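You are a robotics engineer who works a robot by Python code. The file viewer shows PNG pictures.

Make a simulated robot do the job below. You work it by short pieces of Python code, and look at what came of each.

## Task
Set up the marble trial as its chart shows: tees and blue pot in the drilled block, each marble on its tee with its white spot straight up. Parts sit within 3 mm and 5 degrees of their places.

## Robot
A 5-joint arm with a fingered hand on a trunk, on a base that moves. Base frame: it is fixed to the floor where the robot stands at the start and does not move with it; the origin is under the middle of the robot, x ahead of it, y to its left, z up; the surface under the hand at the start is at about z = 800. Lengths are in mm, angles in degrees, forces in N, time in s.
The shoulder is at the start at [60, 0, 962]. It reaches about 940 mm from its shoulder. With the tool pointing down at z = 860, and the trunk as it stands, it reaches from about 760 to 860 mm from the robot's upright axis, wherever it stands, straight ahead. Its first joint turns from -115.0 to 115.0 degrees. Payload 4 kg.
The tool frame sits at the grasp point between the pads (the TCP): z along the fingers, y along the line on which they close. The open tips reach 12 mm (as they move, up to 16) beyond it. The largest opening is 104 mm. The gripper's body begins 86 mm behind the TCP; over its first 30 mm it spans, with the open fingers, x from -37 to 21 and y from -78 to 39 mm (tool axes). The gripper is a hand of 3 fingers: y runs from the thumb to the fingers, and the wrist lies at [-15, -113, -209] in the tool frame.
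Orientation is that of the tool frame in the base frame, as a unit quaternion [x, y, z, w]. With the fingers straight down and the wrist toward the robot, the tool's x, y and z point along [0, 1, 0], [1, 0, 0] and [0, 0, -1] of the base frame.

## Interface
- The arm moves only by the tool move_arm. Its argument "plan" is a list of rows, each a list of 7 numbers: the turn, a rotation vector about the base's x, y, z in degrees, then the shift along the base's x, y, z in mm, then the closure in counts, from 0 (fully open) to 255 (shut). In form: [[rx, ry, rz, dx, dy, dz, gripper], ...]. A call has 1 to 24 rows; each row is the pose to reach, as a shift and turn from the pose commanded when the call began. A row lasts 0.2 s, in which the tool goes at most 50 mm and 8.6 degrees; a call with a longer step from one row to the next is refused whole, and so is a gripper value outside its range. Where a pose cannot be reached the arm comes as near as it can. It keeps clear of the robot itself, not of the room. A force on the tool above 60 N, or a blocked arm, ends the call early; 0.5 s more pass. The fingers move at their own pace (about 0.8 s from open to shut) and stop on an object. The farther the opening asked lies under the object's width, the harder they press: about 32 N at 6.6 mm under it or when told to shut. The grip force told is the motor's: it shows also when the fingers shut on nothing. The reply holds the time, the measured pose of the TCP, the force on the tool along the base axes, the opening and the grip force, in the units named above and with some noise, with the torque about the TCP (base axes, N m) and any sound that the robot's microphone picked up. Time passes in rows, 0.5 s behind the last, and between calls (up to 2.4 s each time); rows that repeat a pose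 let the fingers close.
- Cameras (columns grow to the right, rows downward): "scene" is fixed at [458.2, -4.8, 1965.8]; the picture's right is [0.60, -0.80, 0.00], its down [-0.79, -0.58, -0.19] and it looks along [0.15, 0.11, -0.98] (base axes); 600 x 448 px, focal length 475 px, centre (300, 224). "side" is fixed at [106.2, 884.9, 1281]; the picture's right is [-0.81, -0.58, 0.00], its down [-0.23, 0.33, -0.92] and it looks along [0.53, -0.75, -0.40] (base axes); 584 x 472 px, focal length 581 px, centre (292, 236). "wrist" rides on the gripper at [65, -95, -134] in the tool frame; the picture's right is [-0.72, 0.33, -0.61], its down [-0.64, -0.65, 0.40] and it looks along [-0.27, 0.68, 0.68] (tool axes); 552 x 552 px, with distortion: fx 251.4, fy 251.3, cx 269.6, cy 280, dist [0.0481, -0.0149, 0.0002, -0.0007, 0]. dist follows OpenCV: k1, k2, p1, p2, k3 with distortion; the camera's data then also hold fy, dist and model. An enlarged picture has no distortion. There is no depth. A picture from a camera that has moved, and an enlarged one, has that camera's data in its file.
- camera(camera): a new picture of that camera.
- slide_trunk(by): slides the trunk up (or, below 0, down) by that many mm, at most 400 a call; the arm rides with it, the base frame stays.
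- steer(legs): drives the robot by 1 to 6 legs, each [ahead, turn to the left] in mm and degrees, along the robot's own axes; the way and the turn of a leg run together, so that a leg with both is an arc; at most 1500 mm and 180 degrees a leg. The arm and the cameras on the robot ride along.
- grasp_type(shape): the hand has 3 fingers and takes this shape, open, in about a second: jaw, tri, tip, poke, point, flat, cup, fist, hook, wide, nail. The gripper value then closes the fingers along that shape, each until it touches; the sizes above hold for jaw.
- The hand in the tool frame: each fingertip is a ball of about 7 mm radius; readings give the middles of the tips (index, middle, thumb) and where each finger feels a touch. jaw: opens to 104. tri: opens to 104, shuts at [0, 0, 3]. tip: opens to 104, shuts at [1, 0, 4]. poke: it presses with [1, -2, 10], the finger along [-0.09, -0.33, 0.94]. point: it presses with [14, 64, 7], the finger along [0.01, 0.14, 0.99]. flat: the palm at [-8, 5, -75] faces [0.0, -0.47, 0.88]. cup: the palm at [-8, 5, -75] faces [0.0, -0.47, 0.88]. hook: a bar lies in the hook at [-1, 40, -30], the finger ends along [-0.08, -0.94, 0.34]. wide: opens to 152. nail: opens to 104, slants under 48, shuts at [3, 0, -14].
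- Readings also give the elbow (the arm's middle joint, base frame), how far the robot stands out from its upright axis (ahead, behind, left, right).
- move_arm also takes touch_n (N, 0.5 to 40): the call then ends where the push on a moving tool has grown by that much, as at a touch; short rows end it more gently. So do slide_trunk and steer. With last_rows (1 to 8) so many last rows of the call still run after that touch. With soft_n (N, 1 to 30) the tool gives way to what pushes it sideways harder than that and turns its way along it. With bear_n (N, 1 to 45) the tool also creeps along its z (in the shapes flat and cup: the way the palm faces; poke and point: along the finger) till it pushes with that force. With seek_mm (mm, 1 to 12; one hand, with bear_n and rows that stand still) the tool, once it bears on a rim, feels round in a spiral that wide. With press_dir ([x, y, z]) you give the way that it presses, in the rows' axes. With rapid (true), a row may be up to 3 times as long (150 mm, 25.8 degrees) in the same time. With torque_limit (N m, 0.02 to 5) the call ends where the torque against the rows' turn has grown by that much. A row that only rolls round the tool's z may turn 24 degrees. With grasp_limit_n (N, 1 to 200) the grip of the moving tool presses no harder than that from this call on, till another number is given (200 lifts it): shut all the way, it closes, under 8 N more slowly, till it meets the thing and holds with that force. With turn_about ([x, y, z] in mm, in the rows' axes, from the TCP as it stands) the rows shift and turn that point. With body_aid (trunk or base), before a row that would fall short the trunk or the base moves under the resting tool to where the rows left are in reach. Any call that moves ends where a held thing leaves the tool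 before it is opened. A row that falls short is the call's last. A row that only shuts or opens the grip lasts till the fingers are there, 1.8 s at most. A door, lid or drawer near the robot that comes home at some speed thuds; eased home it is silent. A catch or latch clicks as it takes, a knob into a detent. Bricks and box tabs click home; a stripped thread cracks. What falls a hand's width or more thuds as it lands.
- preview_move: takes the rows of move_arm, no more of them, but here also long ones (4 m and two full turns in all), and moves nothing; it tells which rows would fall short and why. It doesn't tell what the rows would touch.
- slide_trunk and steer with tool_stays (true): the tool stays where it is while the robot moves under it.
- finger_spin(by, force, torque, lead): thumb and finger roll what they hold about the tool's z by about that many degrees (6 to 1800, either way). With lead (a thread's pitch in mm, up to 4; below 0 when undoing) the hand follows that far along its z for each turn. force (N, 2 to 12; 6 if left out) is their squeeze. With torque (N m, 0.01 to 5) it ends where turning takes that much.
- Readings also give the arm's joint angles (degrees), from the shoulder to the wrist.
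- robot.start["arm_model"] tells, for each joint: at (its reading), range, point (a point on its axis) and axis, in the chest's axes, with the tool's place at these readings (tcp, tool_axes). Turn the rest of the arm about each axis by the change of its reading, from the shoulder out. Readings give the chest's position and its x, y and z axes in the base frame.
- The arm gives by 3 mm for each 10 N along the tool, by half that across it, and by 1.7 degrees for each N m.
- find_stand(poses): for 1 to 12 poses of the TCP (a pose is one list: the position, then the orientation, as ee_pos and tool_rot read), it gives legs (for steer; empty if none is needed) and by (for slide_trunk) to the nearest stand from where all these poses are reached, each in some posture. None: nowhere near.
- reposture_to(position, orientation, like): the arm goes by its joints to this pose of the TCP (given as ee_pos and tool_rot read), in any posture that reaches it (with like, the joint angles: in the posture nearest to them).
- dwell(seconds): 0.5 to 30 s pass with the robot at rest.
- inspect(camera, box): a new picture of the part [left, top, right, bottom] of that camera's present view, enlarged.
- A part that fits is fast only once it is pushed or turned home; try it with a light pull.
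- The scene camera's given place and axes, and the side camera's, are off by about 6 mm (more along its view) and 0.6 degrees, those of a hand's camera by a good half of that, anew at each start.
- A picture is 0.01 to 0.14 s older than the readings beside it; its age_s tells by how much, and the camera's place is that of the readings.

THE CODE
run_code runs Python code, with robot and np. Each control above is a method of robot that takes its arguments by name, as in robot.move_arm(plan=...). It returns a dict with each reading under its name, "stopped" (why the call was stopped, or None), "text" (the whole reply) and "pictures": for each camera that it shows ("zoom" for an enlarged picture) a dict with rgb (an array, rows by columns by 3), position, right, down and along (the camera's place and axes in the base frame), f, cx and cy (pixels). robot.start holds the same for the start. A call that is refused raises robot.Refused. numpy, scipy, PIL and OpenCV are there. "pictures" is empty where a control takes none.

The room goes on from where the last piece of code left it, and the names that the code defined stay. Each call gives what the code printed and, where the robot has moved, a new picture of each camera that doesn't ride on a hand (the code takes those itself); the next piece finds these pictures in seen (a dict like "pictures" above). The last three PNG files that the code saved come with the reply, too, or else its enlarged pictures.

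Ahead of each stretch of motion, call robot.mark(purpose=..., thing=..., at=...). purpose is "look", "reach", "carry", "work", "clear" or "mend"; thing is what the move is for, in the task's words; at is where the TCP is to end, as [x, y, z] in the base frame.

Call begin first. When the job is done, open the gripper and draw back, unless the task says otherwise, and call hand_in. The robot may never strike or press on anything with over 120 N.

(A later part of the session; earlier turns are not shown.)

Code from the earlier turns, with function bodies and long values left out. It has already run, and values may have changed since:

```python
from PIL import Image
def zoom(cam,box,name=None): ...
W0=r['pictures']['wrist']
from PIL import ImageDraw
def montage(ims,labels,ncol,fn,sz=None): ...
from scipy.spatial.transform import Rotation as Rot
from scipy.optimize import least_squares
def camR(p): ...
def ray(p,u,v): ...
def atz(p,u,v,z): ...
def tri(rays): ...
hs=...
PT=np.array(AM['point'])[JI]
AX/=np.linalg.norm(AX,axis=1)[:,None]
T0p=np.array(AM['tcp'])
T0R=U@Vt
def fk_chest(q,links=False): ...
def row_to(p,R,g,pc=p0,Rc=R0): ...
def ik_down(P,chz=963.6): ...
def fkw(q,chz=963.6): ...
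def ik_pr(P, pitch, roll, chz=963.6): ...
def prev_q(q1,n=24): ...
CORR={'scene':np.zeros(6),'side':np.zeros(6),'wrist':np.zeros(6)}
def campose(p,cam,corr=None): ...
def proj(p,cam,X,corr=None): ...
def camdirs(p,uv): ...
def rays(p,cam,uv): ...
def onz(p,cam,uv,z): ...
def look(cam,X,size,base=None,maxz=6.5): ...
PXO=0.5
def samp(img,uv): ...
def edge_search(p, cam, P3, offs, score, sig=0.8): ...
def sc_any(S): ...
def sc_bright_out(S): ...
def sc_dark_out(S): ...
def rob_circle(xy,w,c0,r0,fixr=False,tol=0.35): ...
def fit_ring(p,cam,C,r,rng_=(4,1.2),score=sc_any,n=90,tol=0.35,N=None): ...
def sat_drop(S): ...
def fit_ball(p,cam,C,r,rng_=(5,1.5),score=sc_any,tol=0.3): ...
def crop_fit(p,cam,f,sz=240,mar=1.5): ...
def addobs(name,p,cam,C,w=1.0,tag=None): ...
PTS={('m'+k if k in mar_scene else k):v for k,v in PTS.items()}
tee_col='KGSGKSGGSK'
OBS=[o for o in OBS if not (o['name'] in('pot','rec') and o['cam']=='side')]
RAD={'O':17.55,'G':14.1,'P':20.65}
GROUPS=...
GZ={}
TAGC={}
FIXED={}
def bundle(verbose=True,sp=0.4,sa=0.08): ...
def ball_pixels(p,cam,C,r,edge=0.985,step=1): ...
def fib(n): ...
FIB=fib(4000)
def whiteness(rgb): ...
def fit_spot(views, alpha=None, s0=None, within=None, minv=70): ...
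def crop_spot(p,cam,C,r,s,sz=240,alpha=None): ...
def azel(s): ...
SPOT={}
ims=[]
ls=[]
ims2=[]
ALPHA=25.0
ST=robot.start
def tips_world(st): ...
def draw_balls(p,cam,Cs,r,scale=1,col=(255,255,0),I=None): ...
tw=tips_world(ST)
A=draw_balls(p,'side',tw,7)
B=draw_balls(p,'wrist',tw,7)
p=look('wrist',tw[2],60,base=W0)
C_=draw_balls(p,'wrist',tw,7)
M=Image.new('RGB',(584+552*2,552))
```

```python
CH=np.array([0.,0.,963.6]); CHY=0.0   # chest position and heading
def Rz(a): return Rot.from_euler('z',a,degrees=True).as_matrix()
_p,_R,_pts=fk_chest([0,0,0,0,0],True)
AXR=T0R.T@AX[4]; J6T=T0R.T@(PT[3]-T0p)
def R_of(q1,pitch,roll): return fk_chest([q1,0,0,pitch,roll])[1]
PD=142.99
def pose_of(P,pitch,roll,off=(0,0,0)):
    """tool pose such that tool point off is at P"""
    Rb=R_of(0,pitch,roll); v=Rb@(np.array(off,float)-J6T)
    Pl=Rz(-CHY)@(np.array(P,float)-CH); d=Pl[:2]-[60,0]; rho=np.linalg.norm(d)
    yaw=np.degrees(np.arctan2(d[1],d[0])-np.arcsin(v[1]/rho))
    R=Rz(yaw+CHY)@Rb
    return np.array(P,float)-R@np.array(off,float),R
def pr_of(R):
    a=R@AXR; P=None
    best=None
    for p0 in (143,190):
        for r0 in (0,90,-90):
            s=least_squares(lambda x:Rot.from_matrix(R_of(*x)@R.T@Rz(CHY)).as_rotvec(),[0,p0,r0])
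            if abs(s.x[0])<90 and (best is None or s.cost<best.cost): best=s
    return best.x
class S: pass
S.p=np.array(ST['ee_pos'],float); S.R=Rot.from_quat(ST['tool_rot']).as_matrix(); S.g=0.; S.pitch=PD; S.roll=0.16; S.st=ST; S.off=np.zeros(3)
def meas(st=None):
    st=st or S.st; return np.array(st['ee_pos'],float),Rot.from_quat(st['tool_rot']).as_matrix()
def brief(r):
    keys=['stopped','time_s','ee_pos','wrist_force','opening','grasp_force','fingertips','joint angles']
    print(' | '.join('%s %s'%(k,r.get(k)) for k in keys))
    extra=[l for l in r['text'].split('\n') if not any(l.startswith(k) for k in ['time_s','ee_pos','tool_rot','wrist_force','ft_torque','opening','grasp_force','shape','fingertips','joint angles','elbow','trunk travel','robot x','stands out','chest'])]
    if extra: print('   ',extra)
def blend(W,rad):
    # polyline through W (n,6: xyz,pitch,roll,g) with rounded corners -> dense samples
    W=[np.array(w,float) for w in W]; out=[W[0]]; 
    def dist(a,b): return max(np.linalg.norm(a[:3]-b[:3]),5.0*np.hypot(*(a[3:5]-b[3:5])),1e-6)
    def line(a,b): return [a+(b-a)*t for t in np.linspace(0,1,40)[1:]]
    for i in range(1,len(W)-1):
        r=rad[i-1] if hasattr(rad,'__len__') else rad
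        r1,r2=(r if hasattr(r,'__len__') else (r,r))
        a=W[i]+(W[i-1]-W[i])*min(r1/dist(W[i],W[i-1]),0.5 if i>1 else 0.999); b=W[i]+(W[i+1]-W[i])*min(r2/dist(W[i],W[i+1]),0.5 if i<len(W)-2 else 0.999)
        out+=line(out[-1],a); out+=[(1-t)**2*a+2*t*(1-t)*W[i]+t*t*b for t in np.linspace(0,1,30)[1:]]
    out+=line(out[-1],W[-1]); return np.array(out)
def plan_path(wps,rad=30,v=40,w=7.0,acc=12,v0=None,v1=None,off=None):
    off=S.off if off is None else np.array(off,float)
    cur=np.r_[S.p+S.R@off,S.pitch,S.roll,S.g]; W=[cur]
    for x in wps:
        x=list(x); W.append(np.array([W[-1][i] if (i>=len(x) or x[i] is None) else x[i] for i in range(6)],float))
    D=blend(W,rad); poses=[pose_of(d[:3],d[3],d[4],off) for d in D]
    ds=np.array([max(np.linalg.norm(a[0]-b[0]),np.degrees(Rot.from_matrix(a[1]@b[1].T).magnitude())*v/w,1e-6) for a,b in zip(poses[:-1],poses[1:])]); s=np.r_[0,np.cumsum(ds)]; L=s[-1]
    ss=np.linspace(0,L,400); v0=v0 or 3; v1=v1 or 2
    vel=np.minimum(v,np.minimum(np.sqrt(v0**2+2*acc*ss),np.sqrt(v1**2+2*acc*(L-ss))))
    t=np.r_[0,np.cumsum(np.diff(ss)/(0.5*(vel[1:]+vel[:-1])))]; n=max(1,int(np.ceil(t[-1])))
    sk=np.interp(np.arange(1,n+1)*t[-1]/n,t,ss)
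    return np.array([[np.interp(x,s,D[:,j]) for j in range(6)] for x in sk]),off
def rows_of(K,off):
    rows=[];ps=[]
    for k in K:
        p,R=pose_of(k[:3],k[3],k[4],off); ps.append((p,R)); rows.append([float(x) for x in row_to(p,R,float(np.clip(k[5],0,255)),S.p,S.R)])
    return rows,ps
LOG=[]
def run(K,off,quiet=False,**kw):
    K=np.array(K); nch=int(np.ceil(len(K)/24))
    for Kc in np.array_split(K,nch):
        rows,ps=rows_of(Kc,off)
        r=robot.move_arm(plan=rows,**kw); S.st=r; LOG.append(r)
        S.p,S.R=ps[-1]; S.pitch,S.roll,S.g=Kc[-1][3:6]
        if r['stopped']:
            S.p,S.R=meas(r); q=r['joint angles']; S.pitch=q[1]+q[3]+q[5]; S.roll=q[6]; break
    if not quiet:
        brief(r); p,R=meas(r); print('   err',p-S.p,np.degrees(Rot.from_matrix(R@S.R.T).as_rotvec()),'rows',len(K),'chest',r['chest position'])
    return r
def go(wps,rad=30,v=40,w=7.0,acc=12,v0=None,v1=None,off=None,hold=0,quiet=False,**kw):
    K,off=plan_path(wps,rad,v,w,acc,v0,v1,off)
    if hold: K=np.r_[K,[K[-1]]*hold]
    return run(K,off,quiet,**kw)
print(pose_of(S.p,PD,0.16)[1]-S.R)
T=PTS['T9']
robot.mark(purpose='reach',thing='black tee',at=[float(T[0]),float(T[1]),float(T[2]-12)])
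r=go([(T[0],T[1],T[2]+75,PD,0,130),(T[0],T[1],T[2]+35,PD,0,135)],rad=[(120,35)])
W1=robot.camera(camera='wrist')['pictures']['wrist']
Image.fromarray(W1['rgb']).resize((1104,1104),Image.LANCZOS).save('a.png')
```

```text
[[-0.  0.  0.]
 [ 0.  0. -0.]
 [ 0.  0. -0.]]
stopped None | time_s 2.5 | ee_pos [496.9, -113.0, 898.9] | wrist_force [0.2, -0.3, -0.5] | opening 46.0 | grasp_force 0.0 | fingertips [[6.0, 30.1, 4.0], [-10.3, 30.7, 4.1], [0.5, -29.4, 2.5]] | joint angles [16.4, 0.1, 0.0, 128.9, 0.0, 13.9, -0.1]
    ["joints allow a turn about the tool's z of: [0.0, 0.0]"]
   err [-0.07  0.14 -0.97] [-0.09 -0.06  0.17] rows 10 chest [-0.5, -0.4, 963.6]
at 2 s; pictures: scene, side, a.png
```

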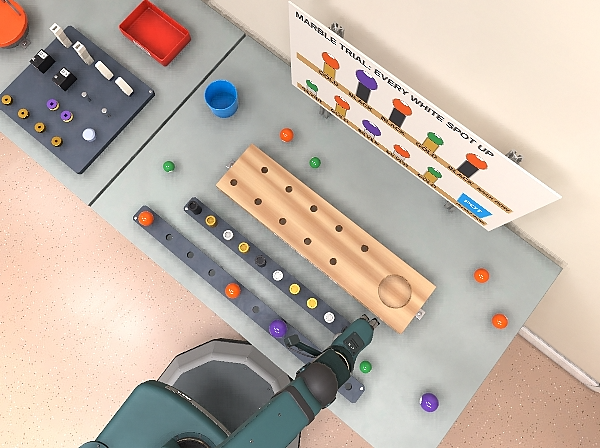

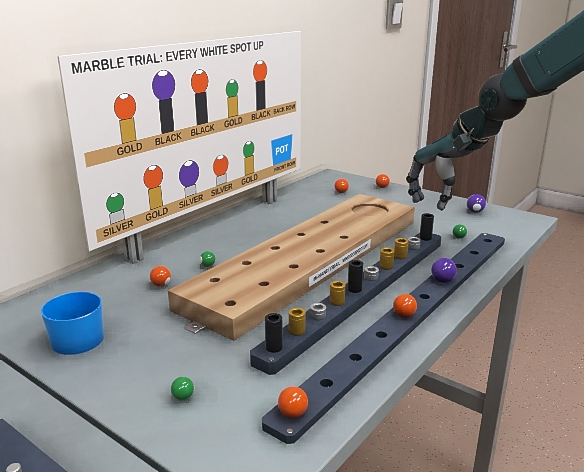

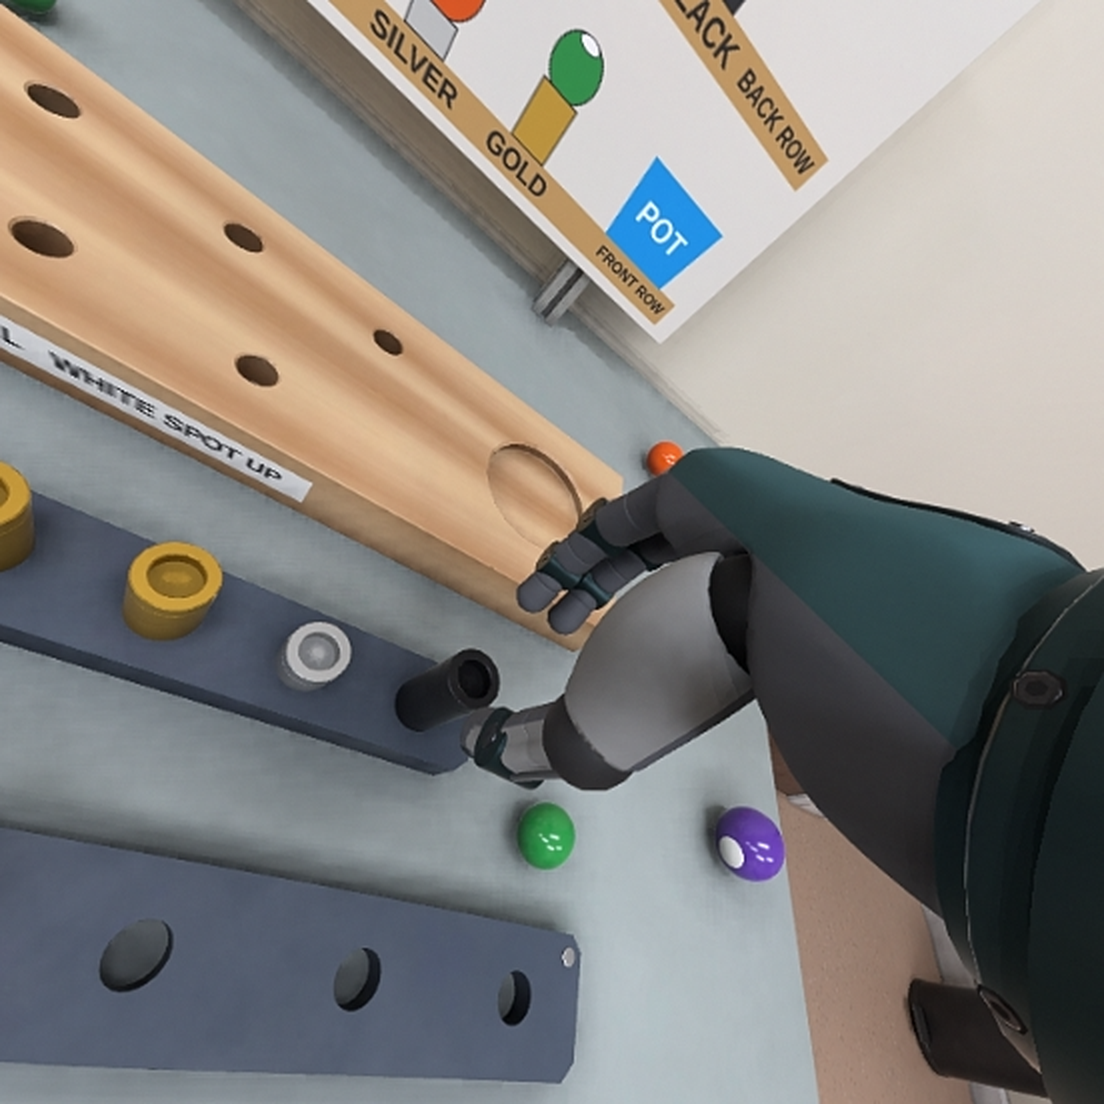

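```python
TAG=[0]
def feat_fit(k,cam,base=None,wide=3.5):
    X=PTS[k]; p=look(cam,X,45 if k[0]!='m' else 60,base=base)
    if k[0]=='m': f=fit_ball(p,cam,X,RAD[k[1]],(wide+1,1.5)); ok=abs(f['r']-RAD[k[1]])<0.5
    elif k[0] in 'FB': f=fit_ring(p,cam,X,8.2,(wide,1.5),sc_bright_out); ok=7.7<f['r']<8.6
    elif k[0]=='R': f=fit_ring(p,cam,X,8.2,(wide,1.2),sc_any); ok=7.5<f['r']<9
    else: f=fit_ring(p,cam,X,7.6,(min(wide,2.0),1.2),sc_any,tol=0.3); ok=7.1<f['r']<8.2
    return p,f,ok and f['n']>=55
def wrist_obs(names,wide=3.5,fn='a.png',add=True):
    W=robot.camera(camera='wrist')['pictures']['wrist']; TAG[0]+=1; ims=[];ls=[]
    for k in names:
        o,R=campose(W,'wrist')
        if (R@(PTS[k]-o))[2]<30: continue
        u,v=proj(W,'wrist',PTS[k])[0]
        if not(20<u<532 and 20<v<532): continue
        p,f,ok=feat_fit(k,'wrist',W,wide); print(k,f['C']-PTS[k],round(f['r'],2),f['n'],ok,end=' ; ')
        ims.append(crop_fit(p,'wrist',f,180,1.7 if k[0]!='m' else 1.2));ls.append(k+str(ok))
        if ok and add: addobs(k,p,'wrist',f['C'],w=1.0 if k[0]=='m' else 0.7,tag=TAG[0])
    print()
    if ims and fn: montage(ims,ls,min(8,len(ims)),fn)
    return W
print(W1['position'],robot.camera(camera='wrist')['pictures']['wrist']['position'])
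W1=wrist_obs(['T7','T8','T9','F4','F5','B3','B4','B5','mG1','mP2'])
```

```text
[ 422.8  -22.7 1032.6] [ 422.8  -22.7 1032.6]
T7 [-0.46  1.29  0.  ] 7.69 76 True ; T8 [-0.38  1.35  0.  ] 7.67 81 True ; T9 [-0.34  1.22  0.  ] 7.48 90 True ; F4 [-0.26  0.92  0.  ] 8.35 88 True ; F5 [-0.25  0.98  0.  ] 8.35 90 True ; B3 [-0.05  1.06  0.  ] 8.26 90 True ; B4 [-0.04  1.01  0.  ] 8.31 90 True ; B5 [-0.3   0.99  0.  ] 8.31 90 True ; mG1 [-0.12  0.78 -0.63] 14.39 89 True ; mP2 [-0.34  0.26 -0.49] 20.94 85 True ;
at 2 s; pictures: a.png
```

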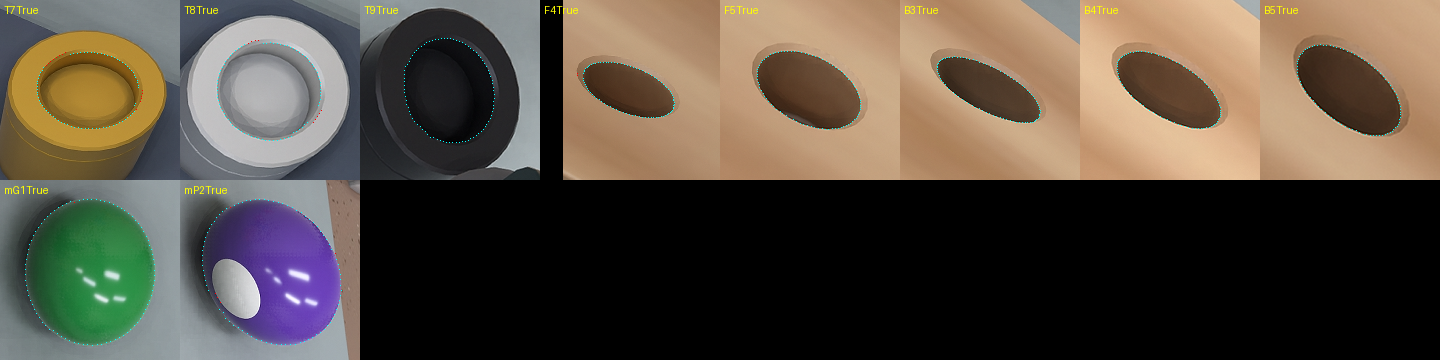

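```python
s=bundle()
tw=tips_world(S.st)
p=look('side',tw.mean(0)-[0,0,15],90,maxz=9); A=draw_balls(p,'side',tw,7)
p1=look('wrist',tw[:2].mean(0),45,base=W1,maxz=9); B=draw_balls(p1,'wrist',tw,7)
p2=look('wrist',tw[2],45,base=W1,maxz=9); C_=draw_balls(p2,'wrist',tw,7)
M=Image.new('RGB',(584+552*2,552));M.paste(A,(0,0));M.paste(B,(584,0));M.paste(C_,(584+552,0));M.save('a.png')
print(PTS['T9'])
```

```text
scene [-0.03  0.2   0.03  3.69 -1.41 -0.67] rms 0.05
side [-0.09 -0.02 -0.21  0.05  4.65 -0.95] rms 0.06
wrist [ 0.08  0.1  -0.07  0.9   1.26 -1.72] rms 0.07
{'blk': 833.8, 'tab': 796.9, 'tK': 864.2, 'tG': 848.1, 'tS': 832.1} sd F3 [2.47 2.56 2.83]
big []
[ 495.8  -112.87  864.16]
at 2 s; pictures: a.png
```

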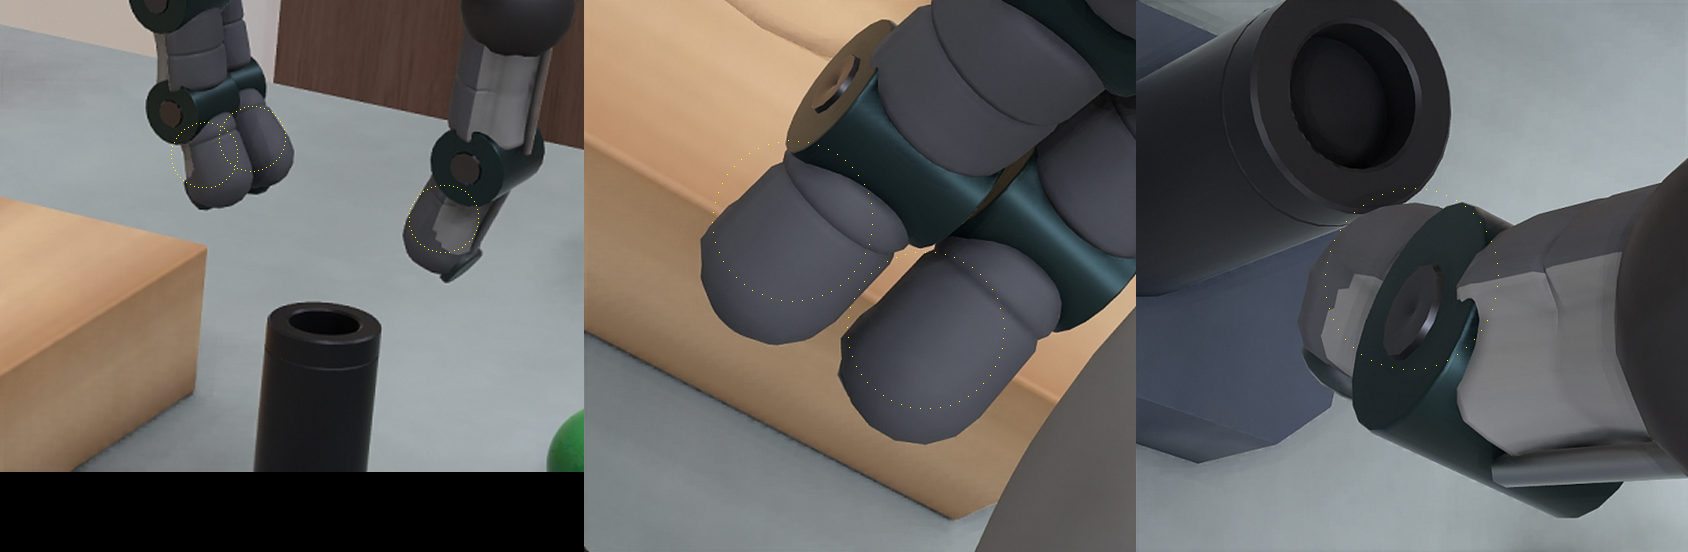

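```python
TH={'K':46.,'G':30.,'S':14.}
S.off=np.array([-2.2,1.2,0])
T=PTS['T9']; zb=T[2]-46
r=go([(T[0],T[1],zb+25,PD,0,140)],v=25,acc=10)
def grip(g,n=3,**kw):
    K=[np.r_[S.p+S.R@S.off,S.pitch,S.roll,g]]*n
    return run(K,S.off,**kw)
r=grip(255,2,grasp_limit_n=18)
print(r['text'])
W=robot.camera(camera='wrist')['pictures']['wrist']
tw=tips_world(S.st)
p=look('side',T-[0,0,15],90,maxz=9); A=draw_balls(p,'side',tw,7)
p1=look('wrist',T-[0,0,15],90,base=W,maxz=9); B=draw_balls(p1,'wrist',tw,7)
M=Image.new('RGB',(584+552,552));M.paste(A,(0,0));M.paste(B,(584,0));M.save('a.png')
```

```text
stopped None | time_s 3.9 | ee_pos [496.1, -111.7, 841.4] | wrist_force [-0.1, 0.6, 0.2] | opening 47.7 | grasp_force 0.1 | fingertips [[5.4, 31.3, 3.2], [-10.3, 30.7, 4.1], [-0.2, -31.8, 3.0]] | joint angles [16.2, 6.6, 0.0, 132.8, 0.0, 3.5, 0.1]
    ["joints allow a turn about the tool's z of: [0.0, 0.0]"]
   err [ 0.84 -1.28 -1.76] [ 0.    0.01 -0.1 ] rows 5 chest [-0.4, -0.4, 963.6]
stopped None | time_s 6.0 | ee_pos [496.4, -111.6, 841.4] | wrist_force [1.4, 0.5, -0.3] | opening 16.4 | grasp_force 12.7 | fingertips [[6.0, 14.8, 4.0], [-11.3, 12.5, 3.3], [0.1, -16.3, 1.9]] | joint angles [16.2, 6.6, 0.0, 132.8, 0.0, 3.4, 0.1]
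    ['mean force: [0.35, -0.11, 0.3]', 'touch: [[3.5, 11.1, 4.6], [-8.1, 8.1, 4.1], [-0.1, -11.8, 2.1]]', "joints allow a turn about the tool's z of: [0.0, 0.0]"]
   err [ 1.14 -1.18 -1.76] [ 0.    0.01 -0.1 ] rows 2 chest [-0.3, -0.5, 963.6]
time_s: 6.0
ee_pos: [496.4, -111.6, 841.4]
tool_rot: [0.8, 0.6, 0.0, 0.0]
wrist_force: [1.4, 0.5, -0.3]
mean force: [0.35, -0.11, 0.3]
ft_torque: [-0.03, -0.02, 0.0]
opening: 16.4
grasp_force: 12.7
shape: jaw
fingertips: [[6.0, 14.8, 4.0], [-11.3, 12.5, 3.3], [0.1, -16.3, 1.9]]
touch: [[3.5, 11.1, 4.6], [-8.1, 8.1, 4.1], [-0.1, -11.8, 2.1]]
joint angles: [16.2, 6.6, 0.0, 132.8, 0.0, 3.4, 0.1]
elbow: [131.4, -17.8, 1294.3]
joints allow a turn about the tool's z of: [0.0, 0.0]
trunk travel left (down, up): [-475.0, 515.0]
robot x, y, heading: [1.4, -2.1, -0.1]
stands out: [545.0, 286.0, 326.0, 326.0]
chest position: [-0.3, -0.5, 963.6]
chest axes: [[1.0, 0.0, -0.0002], [0.0, 1.0, 0.0], [0.0002, 0.0, 1.0]]
at 6 s; pictures: scene, side, a.png
```

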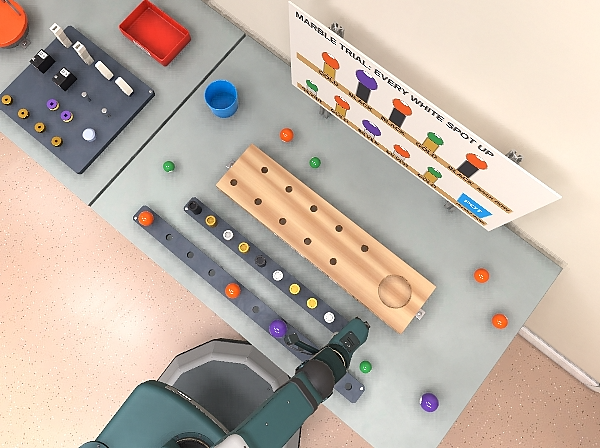

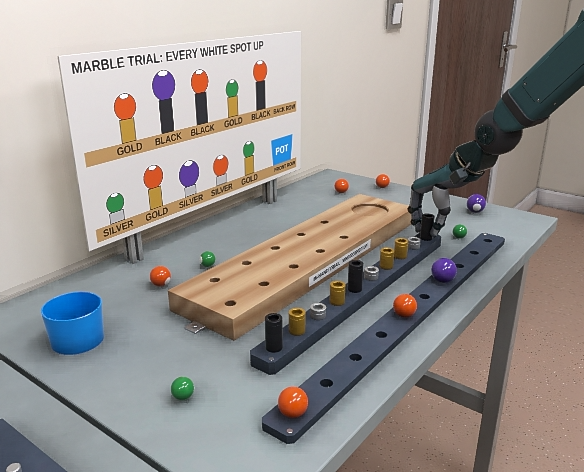

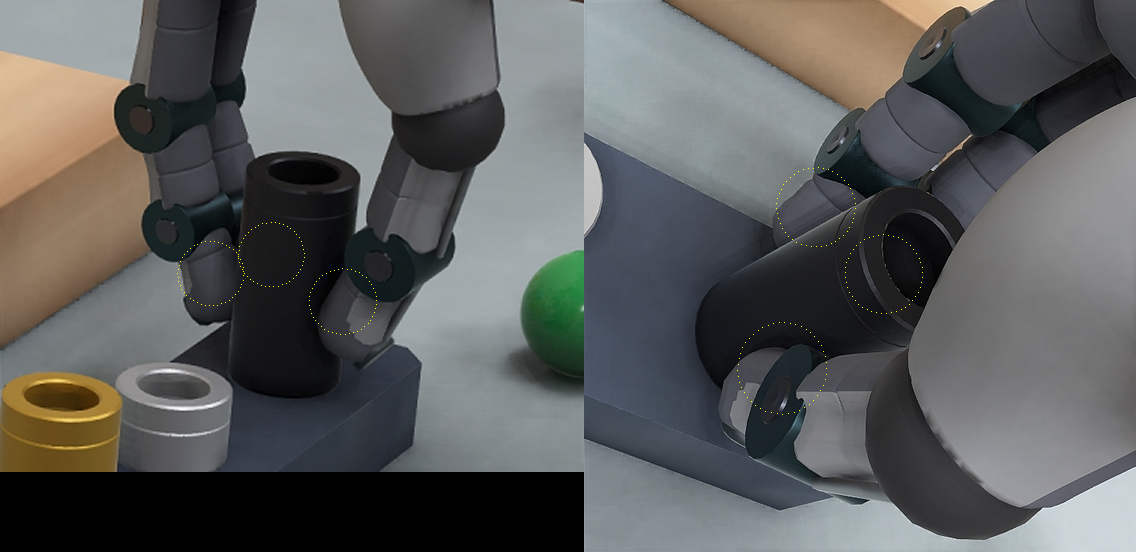

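```python
def circ3(t):
    t=np.array(t)[:,:2];x=np.linalg.solve(np.c_[2*t,np.ones(3)],(t**2).sum(1));return x[:2],np.sqrt(x[2]+x[0]**2+x[1]**2)
print(circ3(S.st['touch']))
pm,Rm=meas(); ERR=pm-S.p
T=PTS['T9']; tee_off=Rm.T@(np.array([T[0],T[1],T[2]-46])-pm); print('tee base in tool',tee_off)
S.off=tee_off
H=PTS['B5']+[0,0,1.0]
cur=S.p+S.R@S.off
robot.mark(purpose='carry',thing='black tee',at=[float(H[0]),float(H[1]),float(H[2]+tee_off[2])])
r=go([(cur[0],cur[1],cur[2]+75),(H[0]-ERR[0],H[1]-ERR[1],H[2]+60),(H[0]-ERR[0],H[1]-ERR[1],H[2]+28-ERR[2])],rad=[(45,60),(50,25)],acc=9)
W=robot.camera(camera='wrist')['pictures']['wrist']
p=look('side',H+[0,0,30],110,maxz=9); A=Image.fromarray(p['rgb'])
p1=look('wrist',H+[0,0,25],110,base=W,maxz=9); B=Image.fromarray(p1['rgb'])
M=Image.new('RGB',(584+552,552));M.paste(A,(0,0));M.paste(B,(584,0));M.save('a.png')
```

```text
(array([ 0.21, -0.12]), np.float64(11.68798048355268))
tee base in tool [-1.39 -0.22 23.24]
stopped None | time_s 8.6 | ee_pos [680.3, -30.8, 887.7] | wrist_force [0.5, -0.1, -1.0] | opening 14.1 | grasp_force 17.7 | fingertips [[6.0, 14.8, 4.0], [-11.0, 11.1, 2.9], [0.1, -17.4, 2.9]] | joint angles [4.2, 26.5, 0.0, 94.8, 0.0, 21.8, 0.0]
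    ['touch: [[4.3, 11.2, 4.3], [-8.0, 8.0, 4.2], [0.4, -12.0, 3.3]]', "joints allow a turn about the tool's z of: [0.0, 0.0]"]
   err [ 0.63 -0.36 -0.13] [ 0.01  0.17 -0.01] rows 11 chest [-0.3, -0.4, 963.6]
at 9 s; pictures: scene, side, a.png
```

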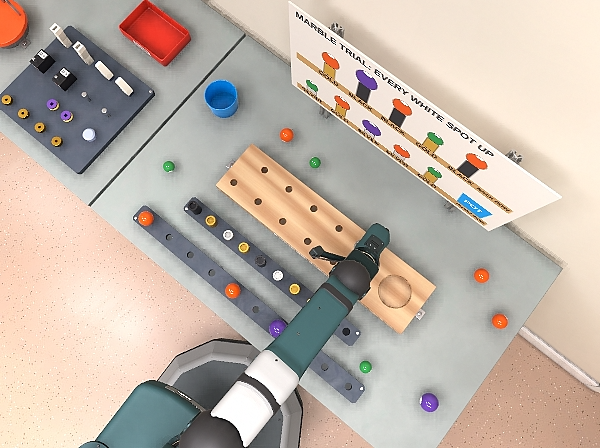

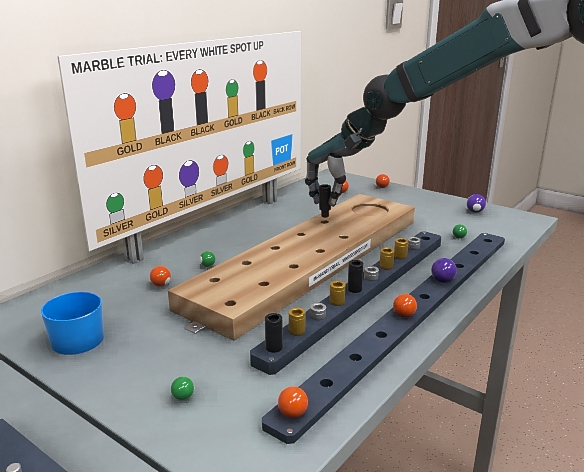

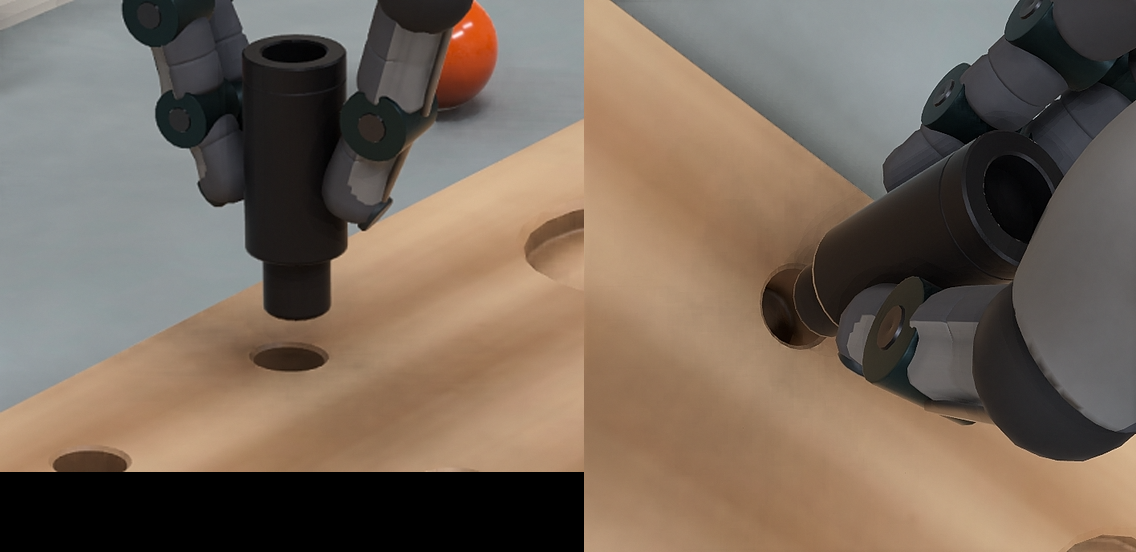

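```python
def campose(p,cam,corr=None):
    c=CORR[cam] if corr is None else corr
    if cam=='wrist' and corr is None: c=c+WCOR[0]
    R=camR(p); o=np.array(p['position'],float)+R.T@c[3:6]
    return o,Rot.from_rotvec(np.radians(c[:3])).as_matrix()@R
WCOR=[np.zeros(6)]
W=wrist_obs(['B4','F5','F4','mG1','mP2','mO3','mO4'],fn='b.png')
s=bundle(); print(TAGC)
WCOR[0]=TAGC[TAG[0]]
PEGR=7.85;PEGL=16.0
def tee_contours(x,h,o,pegr=None,pegl=None):
    pegr=pegr or PEGR;pegl=pegl or PEGL
    B=x[:3];ax=np.array([x[3],x[4],1.]);ax/=np.linalg.norm(ax)
    v=o-B; vz=v@ax; e1=v-ax*vz; D=np.linalg.norm(e1); e1/=D; e2=np.cross(ax,e1); P=[];Tn=[];Wt=[]
    for r,z0,z1,n,wt in((12,1,h-1.5,max(6,int(h/1.5)),1.),(pegr,-pegl+1.2,-2-4.2*vz/D,12,1.5)):
        a=np.arccos(r/D)
        if z1>z0:
            for sg in(1,-1):
                e=np.cos(a)*e1+sg*np.sin(a)*e2
                for z in np.linspace(z0,z1,n): P.append(B+r*e+z*ax);Tn.append(ax);Wt.append(wt)
    for r,z,a0,a1,n,wt in((11.8,0.2,-75,75,20,1.),(pegr-.2,-pegl+.2,-75,75,20,1.5),(11.8,h-.2,105,255,20,1.),(7.6,h-.2,0,350,24,.5)):
        for a in np.radians(np.linspace(a0,a1,n)):
            P.append(B+r*(np.cos(a)*e1+np.sin(a)*e2)+z*ax);Tn.append(-np.sin(a)*e1+np.cos(a)*e2);Wt.append(wt)
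    return np.array(P),np.array(Tn),np.array(Wt)
def fit_model(views,x0,cont,prior,rngs=(2.5,1.5,0.8,0.8)):
    x=np.array(x0,float)
    for d in rngs:
        data=[]
        for p,cam in views:
            o,_=campose(p,cam);P,Tn,Wt=cont(x,o); N=np.cross(Tn,P-o);N/=np.linalg.norm(N,axis=1)[:,None]
            offs=np.linspace(-d,d,int(d*12)+9); of,st=edge_search(p,cam,P[:,None,:]+N[:,None,:]*offs[None,:,None],offs,sc_any,sig=1.0)
            st=st/(offs[1]-offs[0]); w=Wt*np.clip(st/25,0,1)*(np.abs(of)<d*0.88)
            data.append((o,P+N*of[:,None],N,w))
        def res(x):
            r=[]
            for o,Q,N,w in data:
                P=cont(x,o)[0]
                r.append(((P-Q)*N).sum(1)*w/0.15 if len(P)==len(Q) else np.full(len(Q),10.))
            return np.r_[np.concatenate(r),(x-x0)/prior]
        x=least_squares(res,x,loss='cauchy',f_scale=max(1.0,d*1.5)).x
    return x,data
def show_model(views,data,x,cont,fn,sz=500):
    ims=[]
    for (p,cam),(o,Q,N,w) in zip(views,data):
        P=cont(x,o)[0];uv=proj(p,cam,P);c=(uv.max(0)+uv.min(0))/2;h=(uv.max(0)-uv.min(0)).max()*0.8
        I=Image.fromarray(p['rgb']).transform((sz,sz),Image.EXTENT,(c[0]-h,c[1]-h,c[0]+h,c[1]+h),Image.BICUBIC);d=ImageDraw.Draw(I)
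        e=np.abs(((P-Q)*N).sum(1))
        for q,a,b in zip((uv-c+h)*sz/2/h,e,w): d.ellipse((q[0]-1,q[1]-1,q[0]+1,q[1]+1),fill=(0,255,255) if a<0.25 and b>0.2 else (255,0,0))
        ims.append(np.array(I))
    montage(ims,['']*len(ims),len(ims),fn)
def measure_tee(h,W,fn='a.png',cams=('side','wrist')):
    pm,Rm=meas(); B=pm+Rm@S.off
    views=[(look(c,B+[0,0,h/2-8],h+40,base=W if c=='wrist' else None,maxz=8),c) for c in cams]
    cont=lambda x,o:tee_contours(x,h,o)
    x,data=fit_model(views,np.r_[B,0,0],cont,np.array([2,2,2,.05,.05]))
    if fn: show_model(views,data,x,cont,fn)
    ax=np.array([x[3],x[4],1.]);ax/=np.linalg.norm(ax)
    print('tee base',x[:3],'vs expected',x[:3]-B,'tilt',np.degrees(x[3:5]),'peg tip',x[:3]-PEGL*ax)
    return x[:3],ax
B,ax=measure_tee(46,W); print('hole',PTS['B5'])
```

```text
B4 [ 0.46 -0.87  0.  ] 8.42 85 True ; F5 [ 1.04 -0.8   0.  ] 8.32 78 True ; mO3 [ 0.84  0.29 -0.02] 17.67 87 True ; mO4 [ 0.35  0.55 -0.55] 17.19 53 False ; 
scene [-0.05  0.17 -0.04  4.03 -2.86 -1.16] rms 0.05
side [-0.09 -0.09 -0.24 -3.1   4.79 -1.17] rms 0.06
wrist [ 0.14  0.05 -0.12  0.37 -0.15 -1.07] rms 0.09
{'blk': 833.2, 'tab': 796.3, 'tK': 863.6, 'tG': 847.5, 'tS': 831.4} sd F3 [1.95 1.86 2.73]
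big []
{0: array([ 0.  , -0.  , -0.02,  0.01, -0.01, -0.08]), 1: array([-0.01,  0.01,  0.02,  0.07,  0.06,  0.36]), 2: array([ 0.02, -0.  , -0.01, -0.08, -0.06, -0.28])}
tee base [680.33 -31.82 864.55] vs expected [0.41 0.35 0.09] tilt [1.35 1.48] peg tip [679.96 -32.23 848.56]
hole [682.44 -32.9  833.2 ]
at 9 s; pictures: b.png, a.png
```

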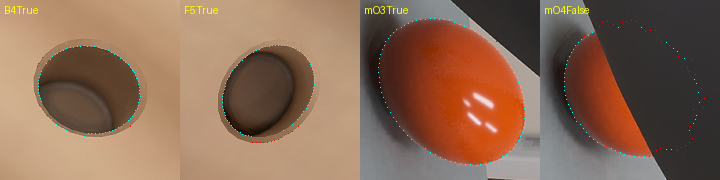

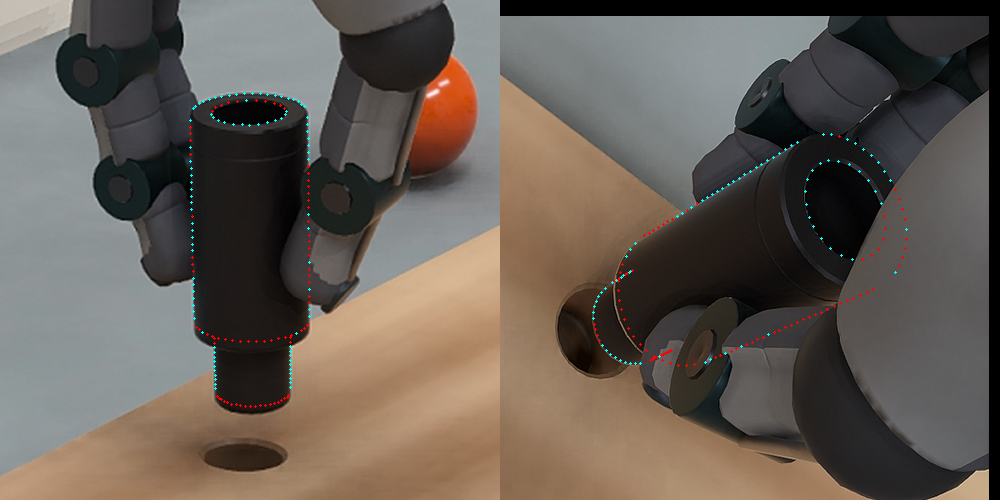

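```python
views=[(look(c,B+[0,0,15],86,base=W if c=='wrist' else None,maxz=8),c) for c in ('side','wrist')]
cont=lambda x,o:tee_contours(x[:5],48+np.clip(x[5],-.0,0),o,x[6],x[7])
for hh in (47.,47.5,47.9):
    cont=lambda x,o:tee_contours(x[:5],hh,o,x[5],x[6])
    x,data=fit_model(views,np.r_[B-[0,0,hh-46],0.02,0.02,7.85,16],cont,np.array([2,2,2,.05,.05,.5,2]))
    good=[int(((np.abs(((cont(x,o)[0]-Q)*N).sum(1))<0.2)&(w>0.2)).sum()) for o,Q,N,w in data]
    print(hh,x[:3],np.degrees(x[3:5]),x[5:],good)
show_model(views,data,x,cont,'a.png',600)
```

```text
47.0 [680.73 -32.31 863.53] [0.66 2.21] [ 7.84 16.89] [103, 73]
47.5 [680.68 -32.26 863.03] [0.7  2.12] [ 7.84 16.34] [110, 83]
47.9 [680.75 -32.38 862.59] [0.68 2.19] [ 7.84 15.96] [105, 87]
at 9 s; pictures: a.png
```

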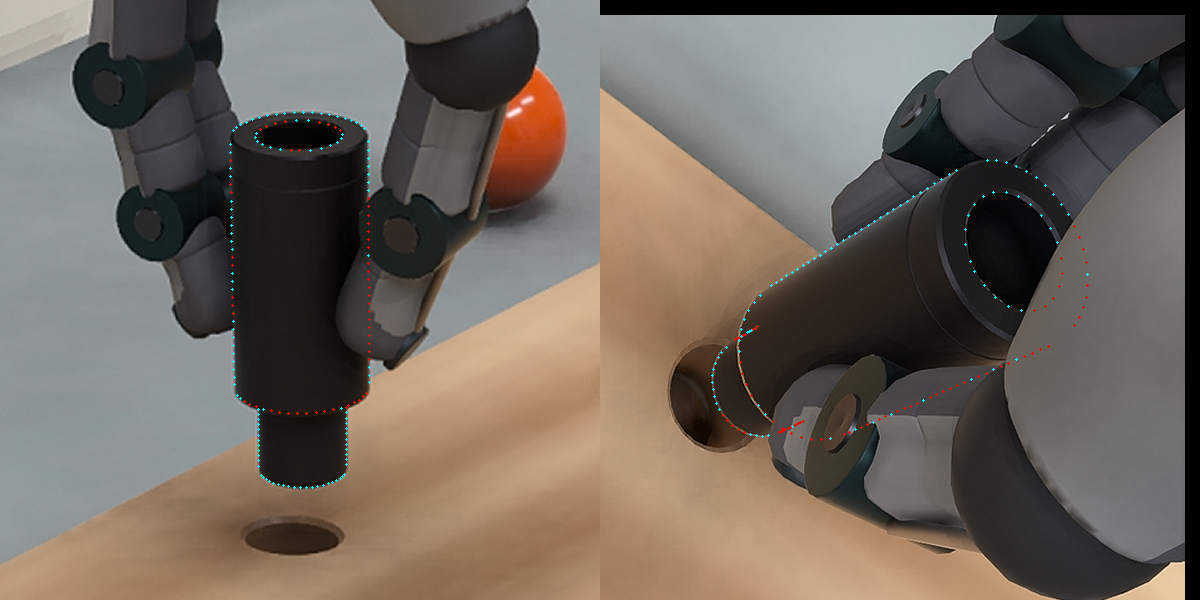

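```python
TH={'K':48.,'G':32.,'S':16.}
def solve_pr(P,off,axt,target=(0,0,1.),x0=None):
    x0=x0 or [S.pitch,S.roll]
    s=least_squares(lambda x:pose_of(P,x[0],x[1],off)[1]@axt-np.array(target),x0); return s.x
def insert_tee(B,ax,H,frac=1.0,touch=8):
    # B, ax: measured base and axis of held tee; H hole
    tip=B-PEGL*ax
    S.off=S.R.T@(tip-S.p); axt=S.R.T@ax
    pi,ro=solve_pr(H,S.off,axt); pi=S.pitch+(pi-S.pitch)*frac; ro=S.roll+(ro-S.roll)*frac
    top=H[2]+0.7
    r=go([(H[0],H[1],top+3,pi,ro),(H[0],H[1],top-PEGL-1.5,pi,ro)],rad=[(4,3)],v=5,acc=5,v0=4,v1=3,touch_n=touch)
    pm,Rm=meas(); print('   peg tip depth',top-(pm+Rm@S.off)[2],'pitch,roll',pi,ro)
    return r
B=x[:3];ax=np.array([x[3],x[4],1]);ax/=np.linalg.norm(ax)
r=insert_tee(B,ax,PTS['B5'])
p=look('side',PTS['B5']+[0,0,25],90,maxz=9);Image.fromarray(p['rgb']).save('a.png')
```

```text
stopped None | time_s 10.2 | ee_pos [681.3, -31.5, 857.6] | wrist_force [-0.4, 1.0, 4.5] | opening 14.5 | grasp_force 18.3 | fingertips [[5.5, 13.5, 4.6], [-11.0, 11.1, 2.9], [0.1, -17.4, 2.9]] | joint angles [4.5, 28.6, 0.0, 97.1, 0.0, 16.6, 3.4]
    ['touch: [[4.4, 10.5, 4.4], [-8.0, 7.4, 3.8], [0.6, -11.2, 2.9]]', "joints allow a turn about the tool's z of: [0.0, 0.0]"]
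   err [ 0.18  0.35 -0.07] [-0.42 -0.11  0.22] rows 7 chest [-0.8, -0.4, 963.8]
   peg tip depth 17.557017308657578 pitch,roll 142.41389707891082 3.6562343530113313
at 10 s; pictures: scene, side, a.png
```

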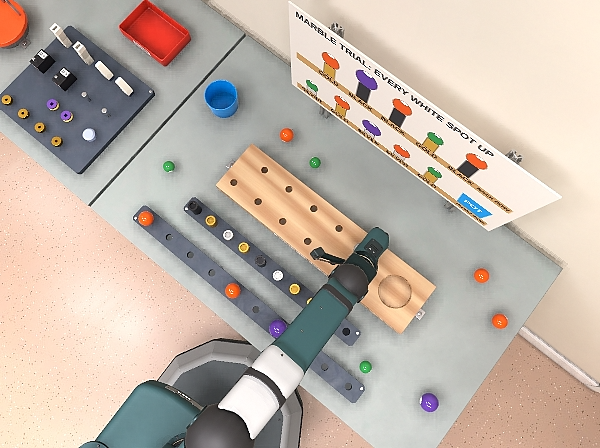

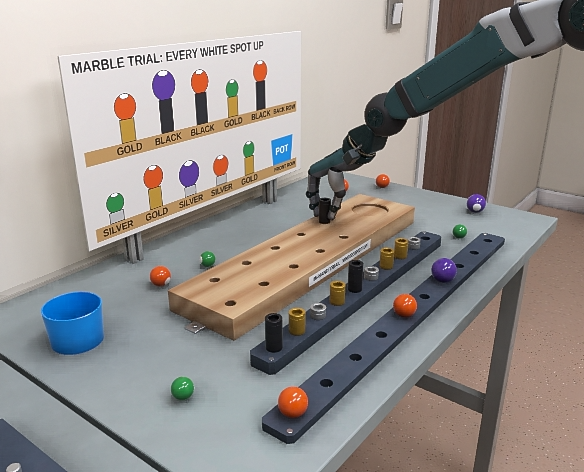

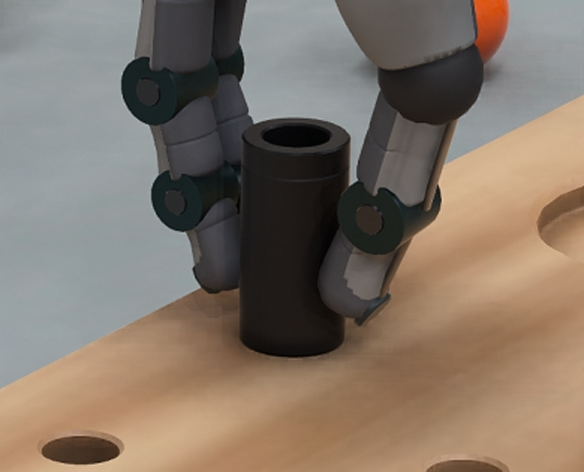

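```python
def fl(v): return [float(a) for a in v]
def set_off(off): S.off=np.array(off,float)
def release_up(thing,ztop,g=138,dxy=(0,0)):
    set_off([0,0,0]); robot.mark(purpose='clear',thing=thing,at=fl([S.p[0]+dxy[0],S.p[1]+dxy[1],ztop]))
    K,off=plan_path([(S.p[0]+dxy[0],S.p[1]+dxy[1],ztop,PD,0,g)],v=30,acc=12,v1=12)
    K[:,5]=g; K=np.r_[[np.r_[S.p,S.pitch,S.roll,g]],K]
    return run(K,off,quiet=True)
TEEN={'K':'black tee','G':'gold tee','S':'silver tee'}
def pick_tee(i,zover=905):
    c=tee_col[i];T=PTS['T%d'%i].copy(); zb=T[2]-TH[c]; zg=zb+{'K':26,'G':24,'S':17.2}[c]
    set_off([-1.6,0,0]); robot.mark(purpose='reach',thing=TEEN[c],at=fl([T[0],T[1],zg]))
    cur=S.p+S.R@S.off; z1=max(zover,cur[2])
    K,off=plan_path([(T[0],T[1],z1+5,PD,0,140),(T[0],T[1],zg,PD,0,140)],rad=[(70,max(10,z1+5-T[2]-22))],acc=10)
    last=K[-1].copy(); sh=last.copy(); sh[5]=255
    r=run(np.r_[K,[last,sh]],off,grasp_limit_n=18)
    pm,Rm=meas(); set_off(Rm.T@(np.array([T[0],T[1],zb])-pm)); print('   tee base in tool',S.off, circ3(r['touch']) if len(r.get('touch',[]))==3 and all(t is not None for t in r['touch']) else r.get('touch'))
    return r
def carry_tee(i,hk,zc=895):
    c=tee_col[i];H=PTS[hk]; cur=S.p+S.R@S.off
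    robot.mark(purpose='carry',thing=TEEN[c],at=fl([H[0],H[1],H[2]+S.off[2]]))
    r=go([(cur[0],cur[1],zc),(H[0],H[1],zc),(H[0],H[1],H[2]+27)],rad=[(zc-cur[2]-28,55),(55,zc-H[2]-30)],acc=9)
    return r
def hover_measure(i,hk,names):
    WCOR[0]=np.zeros(6)
    W=wrist_obs(names,fn='b.png',wide=2.5); bundle(); WCOR[0]=TAGC.get(TAG[0],np.zeros(6))
    B,ax=measure_tee(TH[tee_col[i]],W); print('hole',PTS[hk]); return B,ax
release_up('black tee',905)
r=pick_tee(6)
assert not r['stopped'] and r['grasp_force']>5
r=carry_tee(6,'B4',890)
B,ax=hover_measure(6,'B4',['B3','B2','F4','F3','F5','mG1','mP2','mG2'])
```

```text
stopped None | time_s 17.1 | ee_pos [503.2, 46.1, 837.9] | wrist_force [-1.0, 0.3, -0.3] | opening 16.3 | grasp_force 18.1 | fingertips [[5.8, 16.5, 4.1], [-10.5, 12.8, 4.9], [0.3, -16.3, 2.4]] | joint angles [-3.9, 6.5, 0.0, 133.5, 0.0, 3.0, 0.2]
    ['mean force: [-0.19, 0.01, 0.03]', 'touch: [[4.0, 12.3, 4.7], [-7.4, 10.4, 2.8], [1.4, -11.5, 3.2]]', "joints allow a turn about the tool's z of: [0.0, 0.0]"]
   err [-0.61  0.91 -1.59] [ 0.24 -0.06 -0.15] rows 12 chest [-0.5, -0.4, 963.6]
   tee base in tool [-2.64  0.52 22.4 ] (array([0.08, 0.69]), np.float64(12.258096413567436))
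stopped None | time_s 19.8 | ee_pos [685.0, 48.6, 881.9] | wrist_force [-0.4, -0.4, 0.1] | opening 15.6 | grasp_force 17.9 | fingertips [[5.8, 16.5, 4.1], [-12.5, 13.0, 4.5], [0.3, -16.3, 2.4]] | joint angles [-3.1, 27.7, 0.0, 94.0, 0.0, 21.1, 0.1]
    ['touch: [[3.9, 12.2, 3.8], [-8.6, 9.1, 3.8], [-0.1, -10.9, 3.3]]', "joints allow a turn about the tool's z of: [0.0, 0.0]"]
   err [ 0.05  0.75 -0.59] [ 0.09 -0.23  0.08] rows 11 chest [-0.3, -0.4, 963.6]
B3 [ 1.92 -0.15  0.  ] 8.46 83 True ; B2 [2.11 0.23 0.  ] 8.41 80 True ; F4 [ 1.68 -0.34  0.  ] 8.4 76 True ; F5 [ 1.62 -0.53  0.  ] 8.39 74 True ; mG1 [0. 0. 0.] 14.1 0 False ; mG2 [ 1.32 -0.21  1.24] 14.41 90 True ; 
scene [-0.06  0.18 -0.08  3.54 -3.68 -1.12] rms 0.05
side [-0.09 -0.12 -0.26 -4.83  4.85 -1.89] rms 0.06
wrist [ 0.19  0.05 -0.14 -0.6  -0.99 -1.52] rms 0.09
{'blk': 833.3, 'tab': 796.5, 'tK': 863.7, 'tG': 847.7, 'tS': 831.6} sd F3 [1.76 1.65 2.74]
big []
tee base [687.5   47.83 860.17] vs expected [1.74 1.8  0.68] tilt [1.47 0.5 ] peg tip [687.09  47.69 844.18]
hole [686.12  46.43 833.28]
at 20 s; pictures: scene, side, b.png, a.png
```

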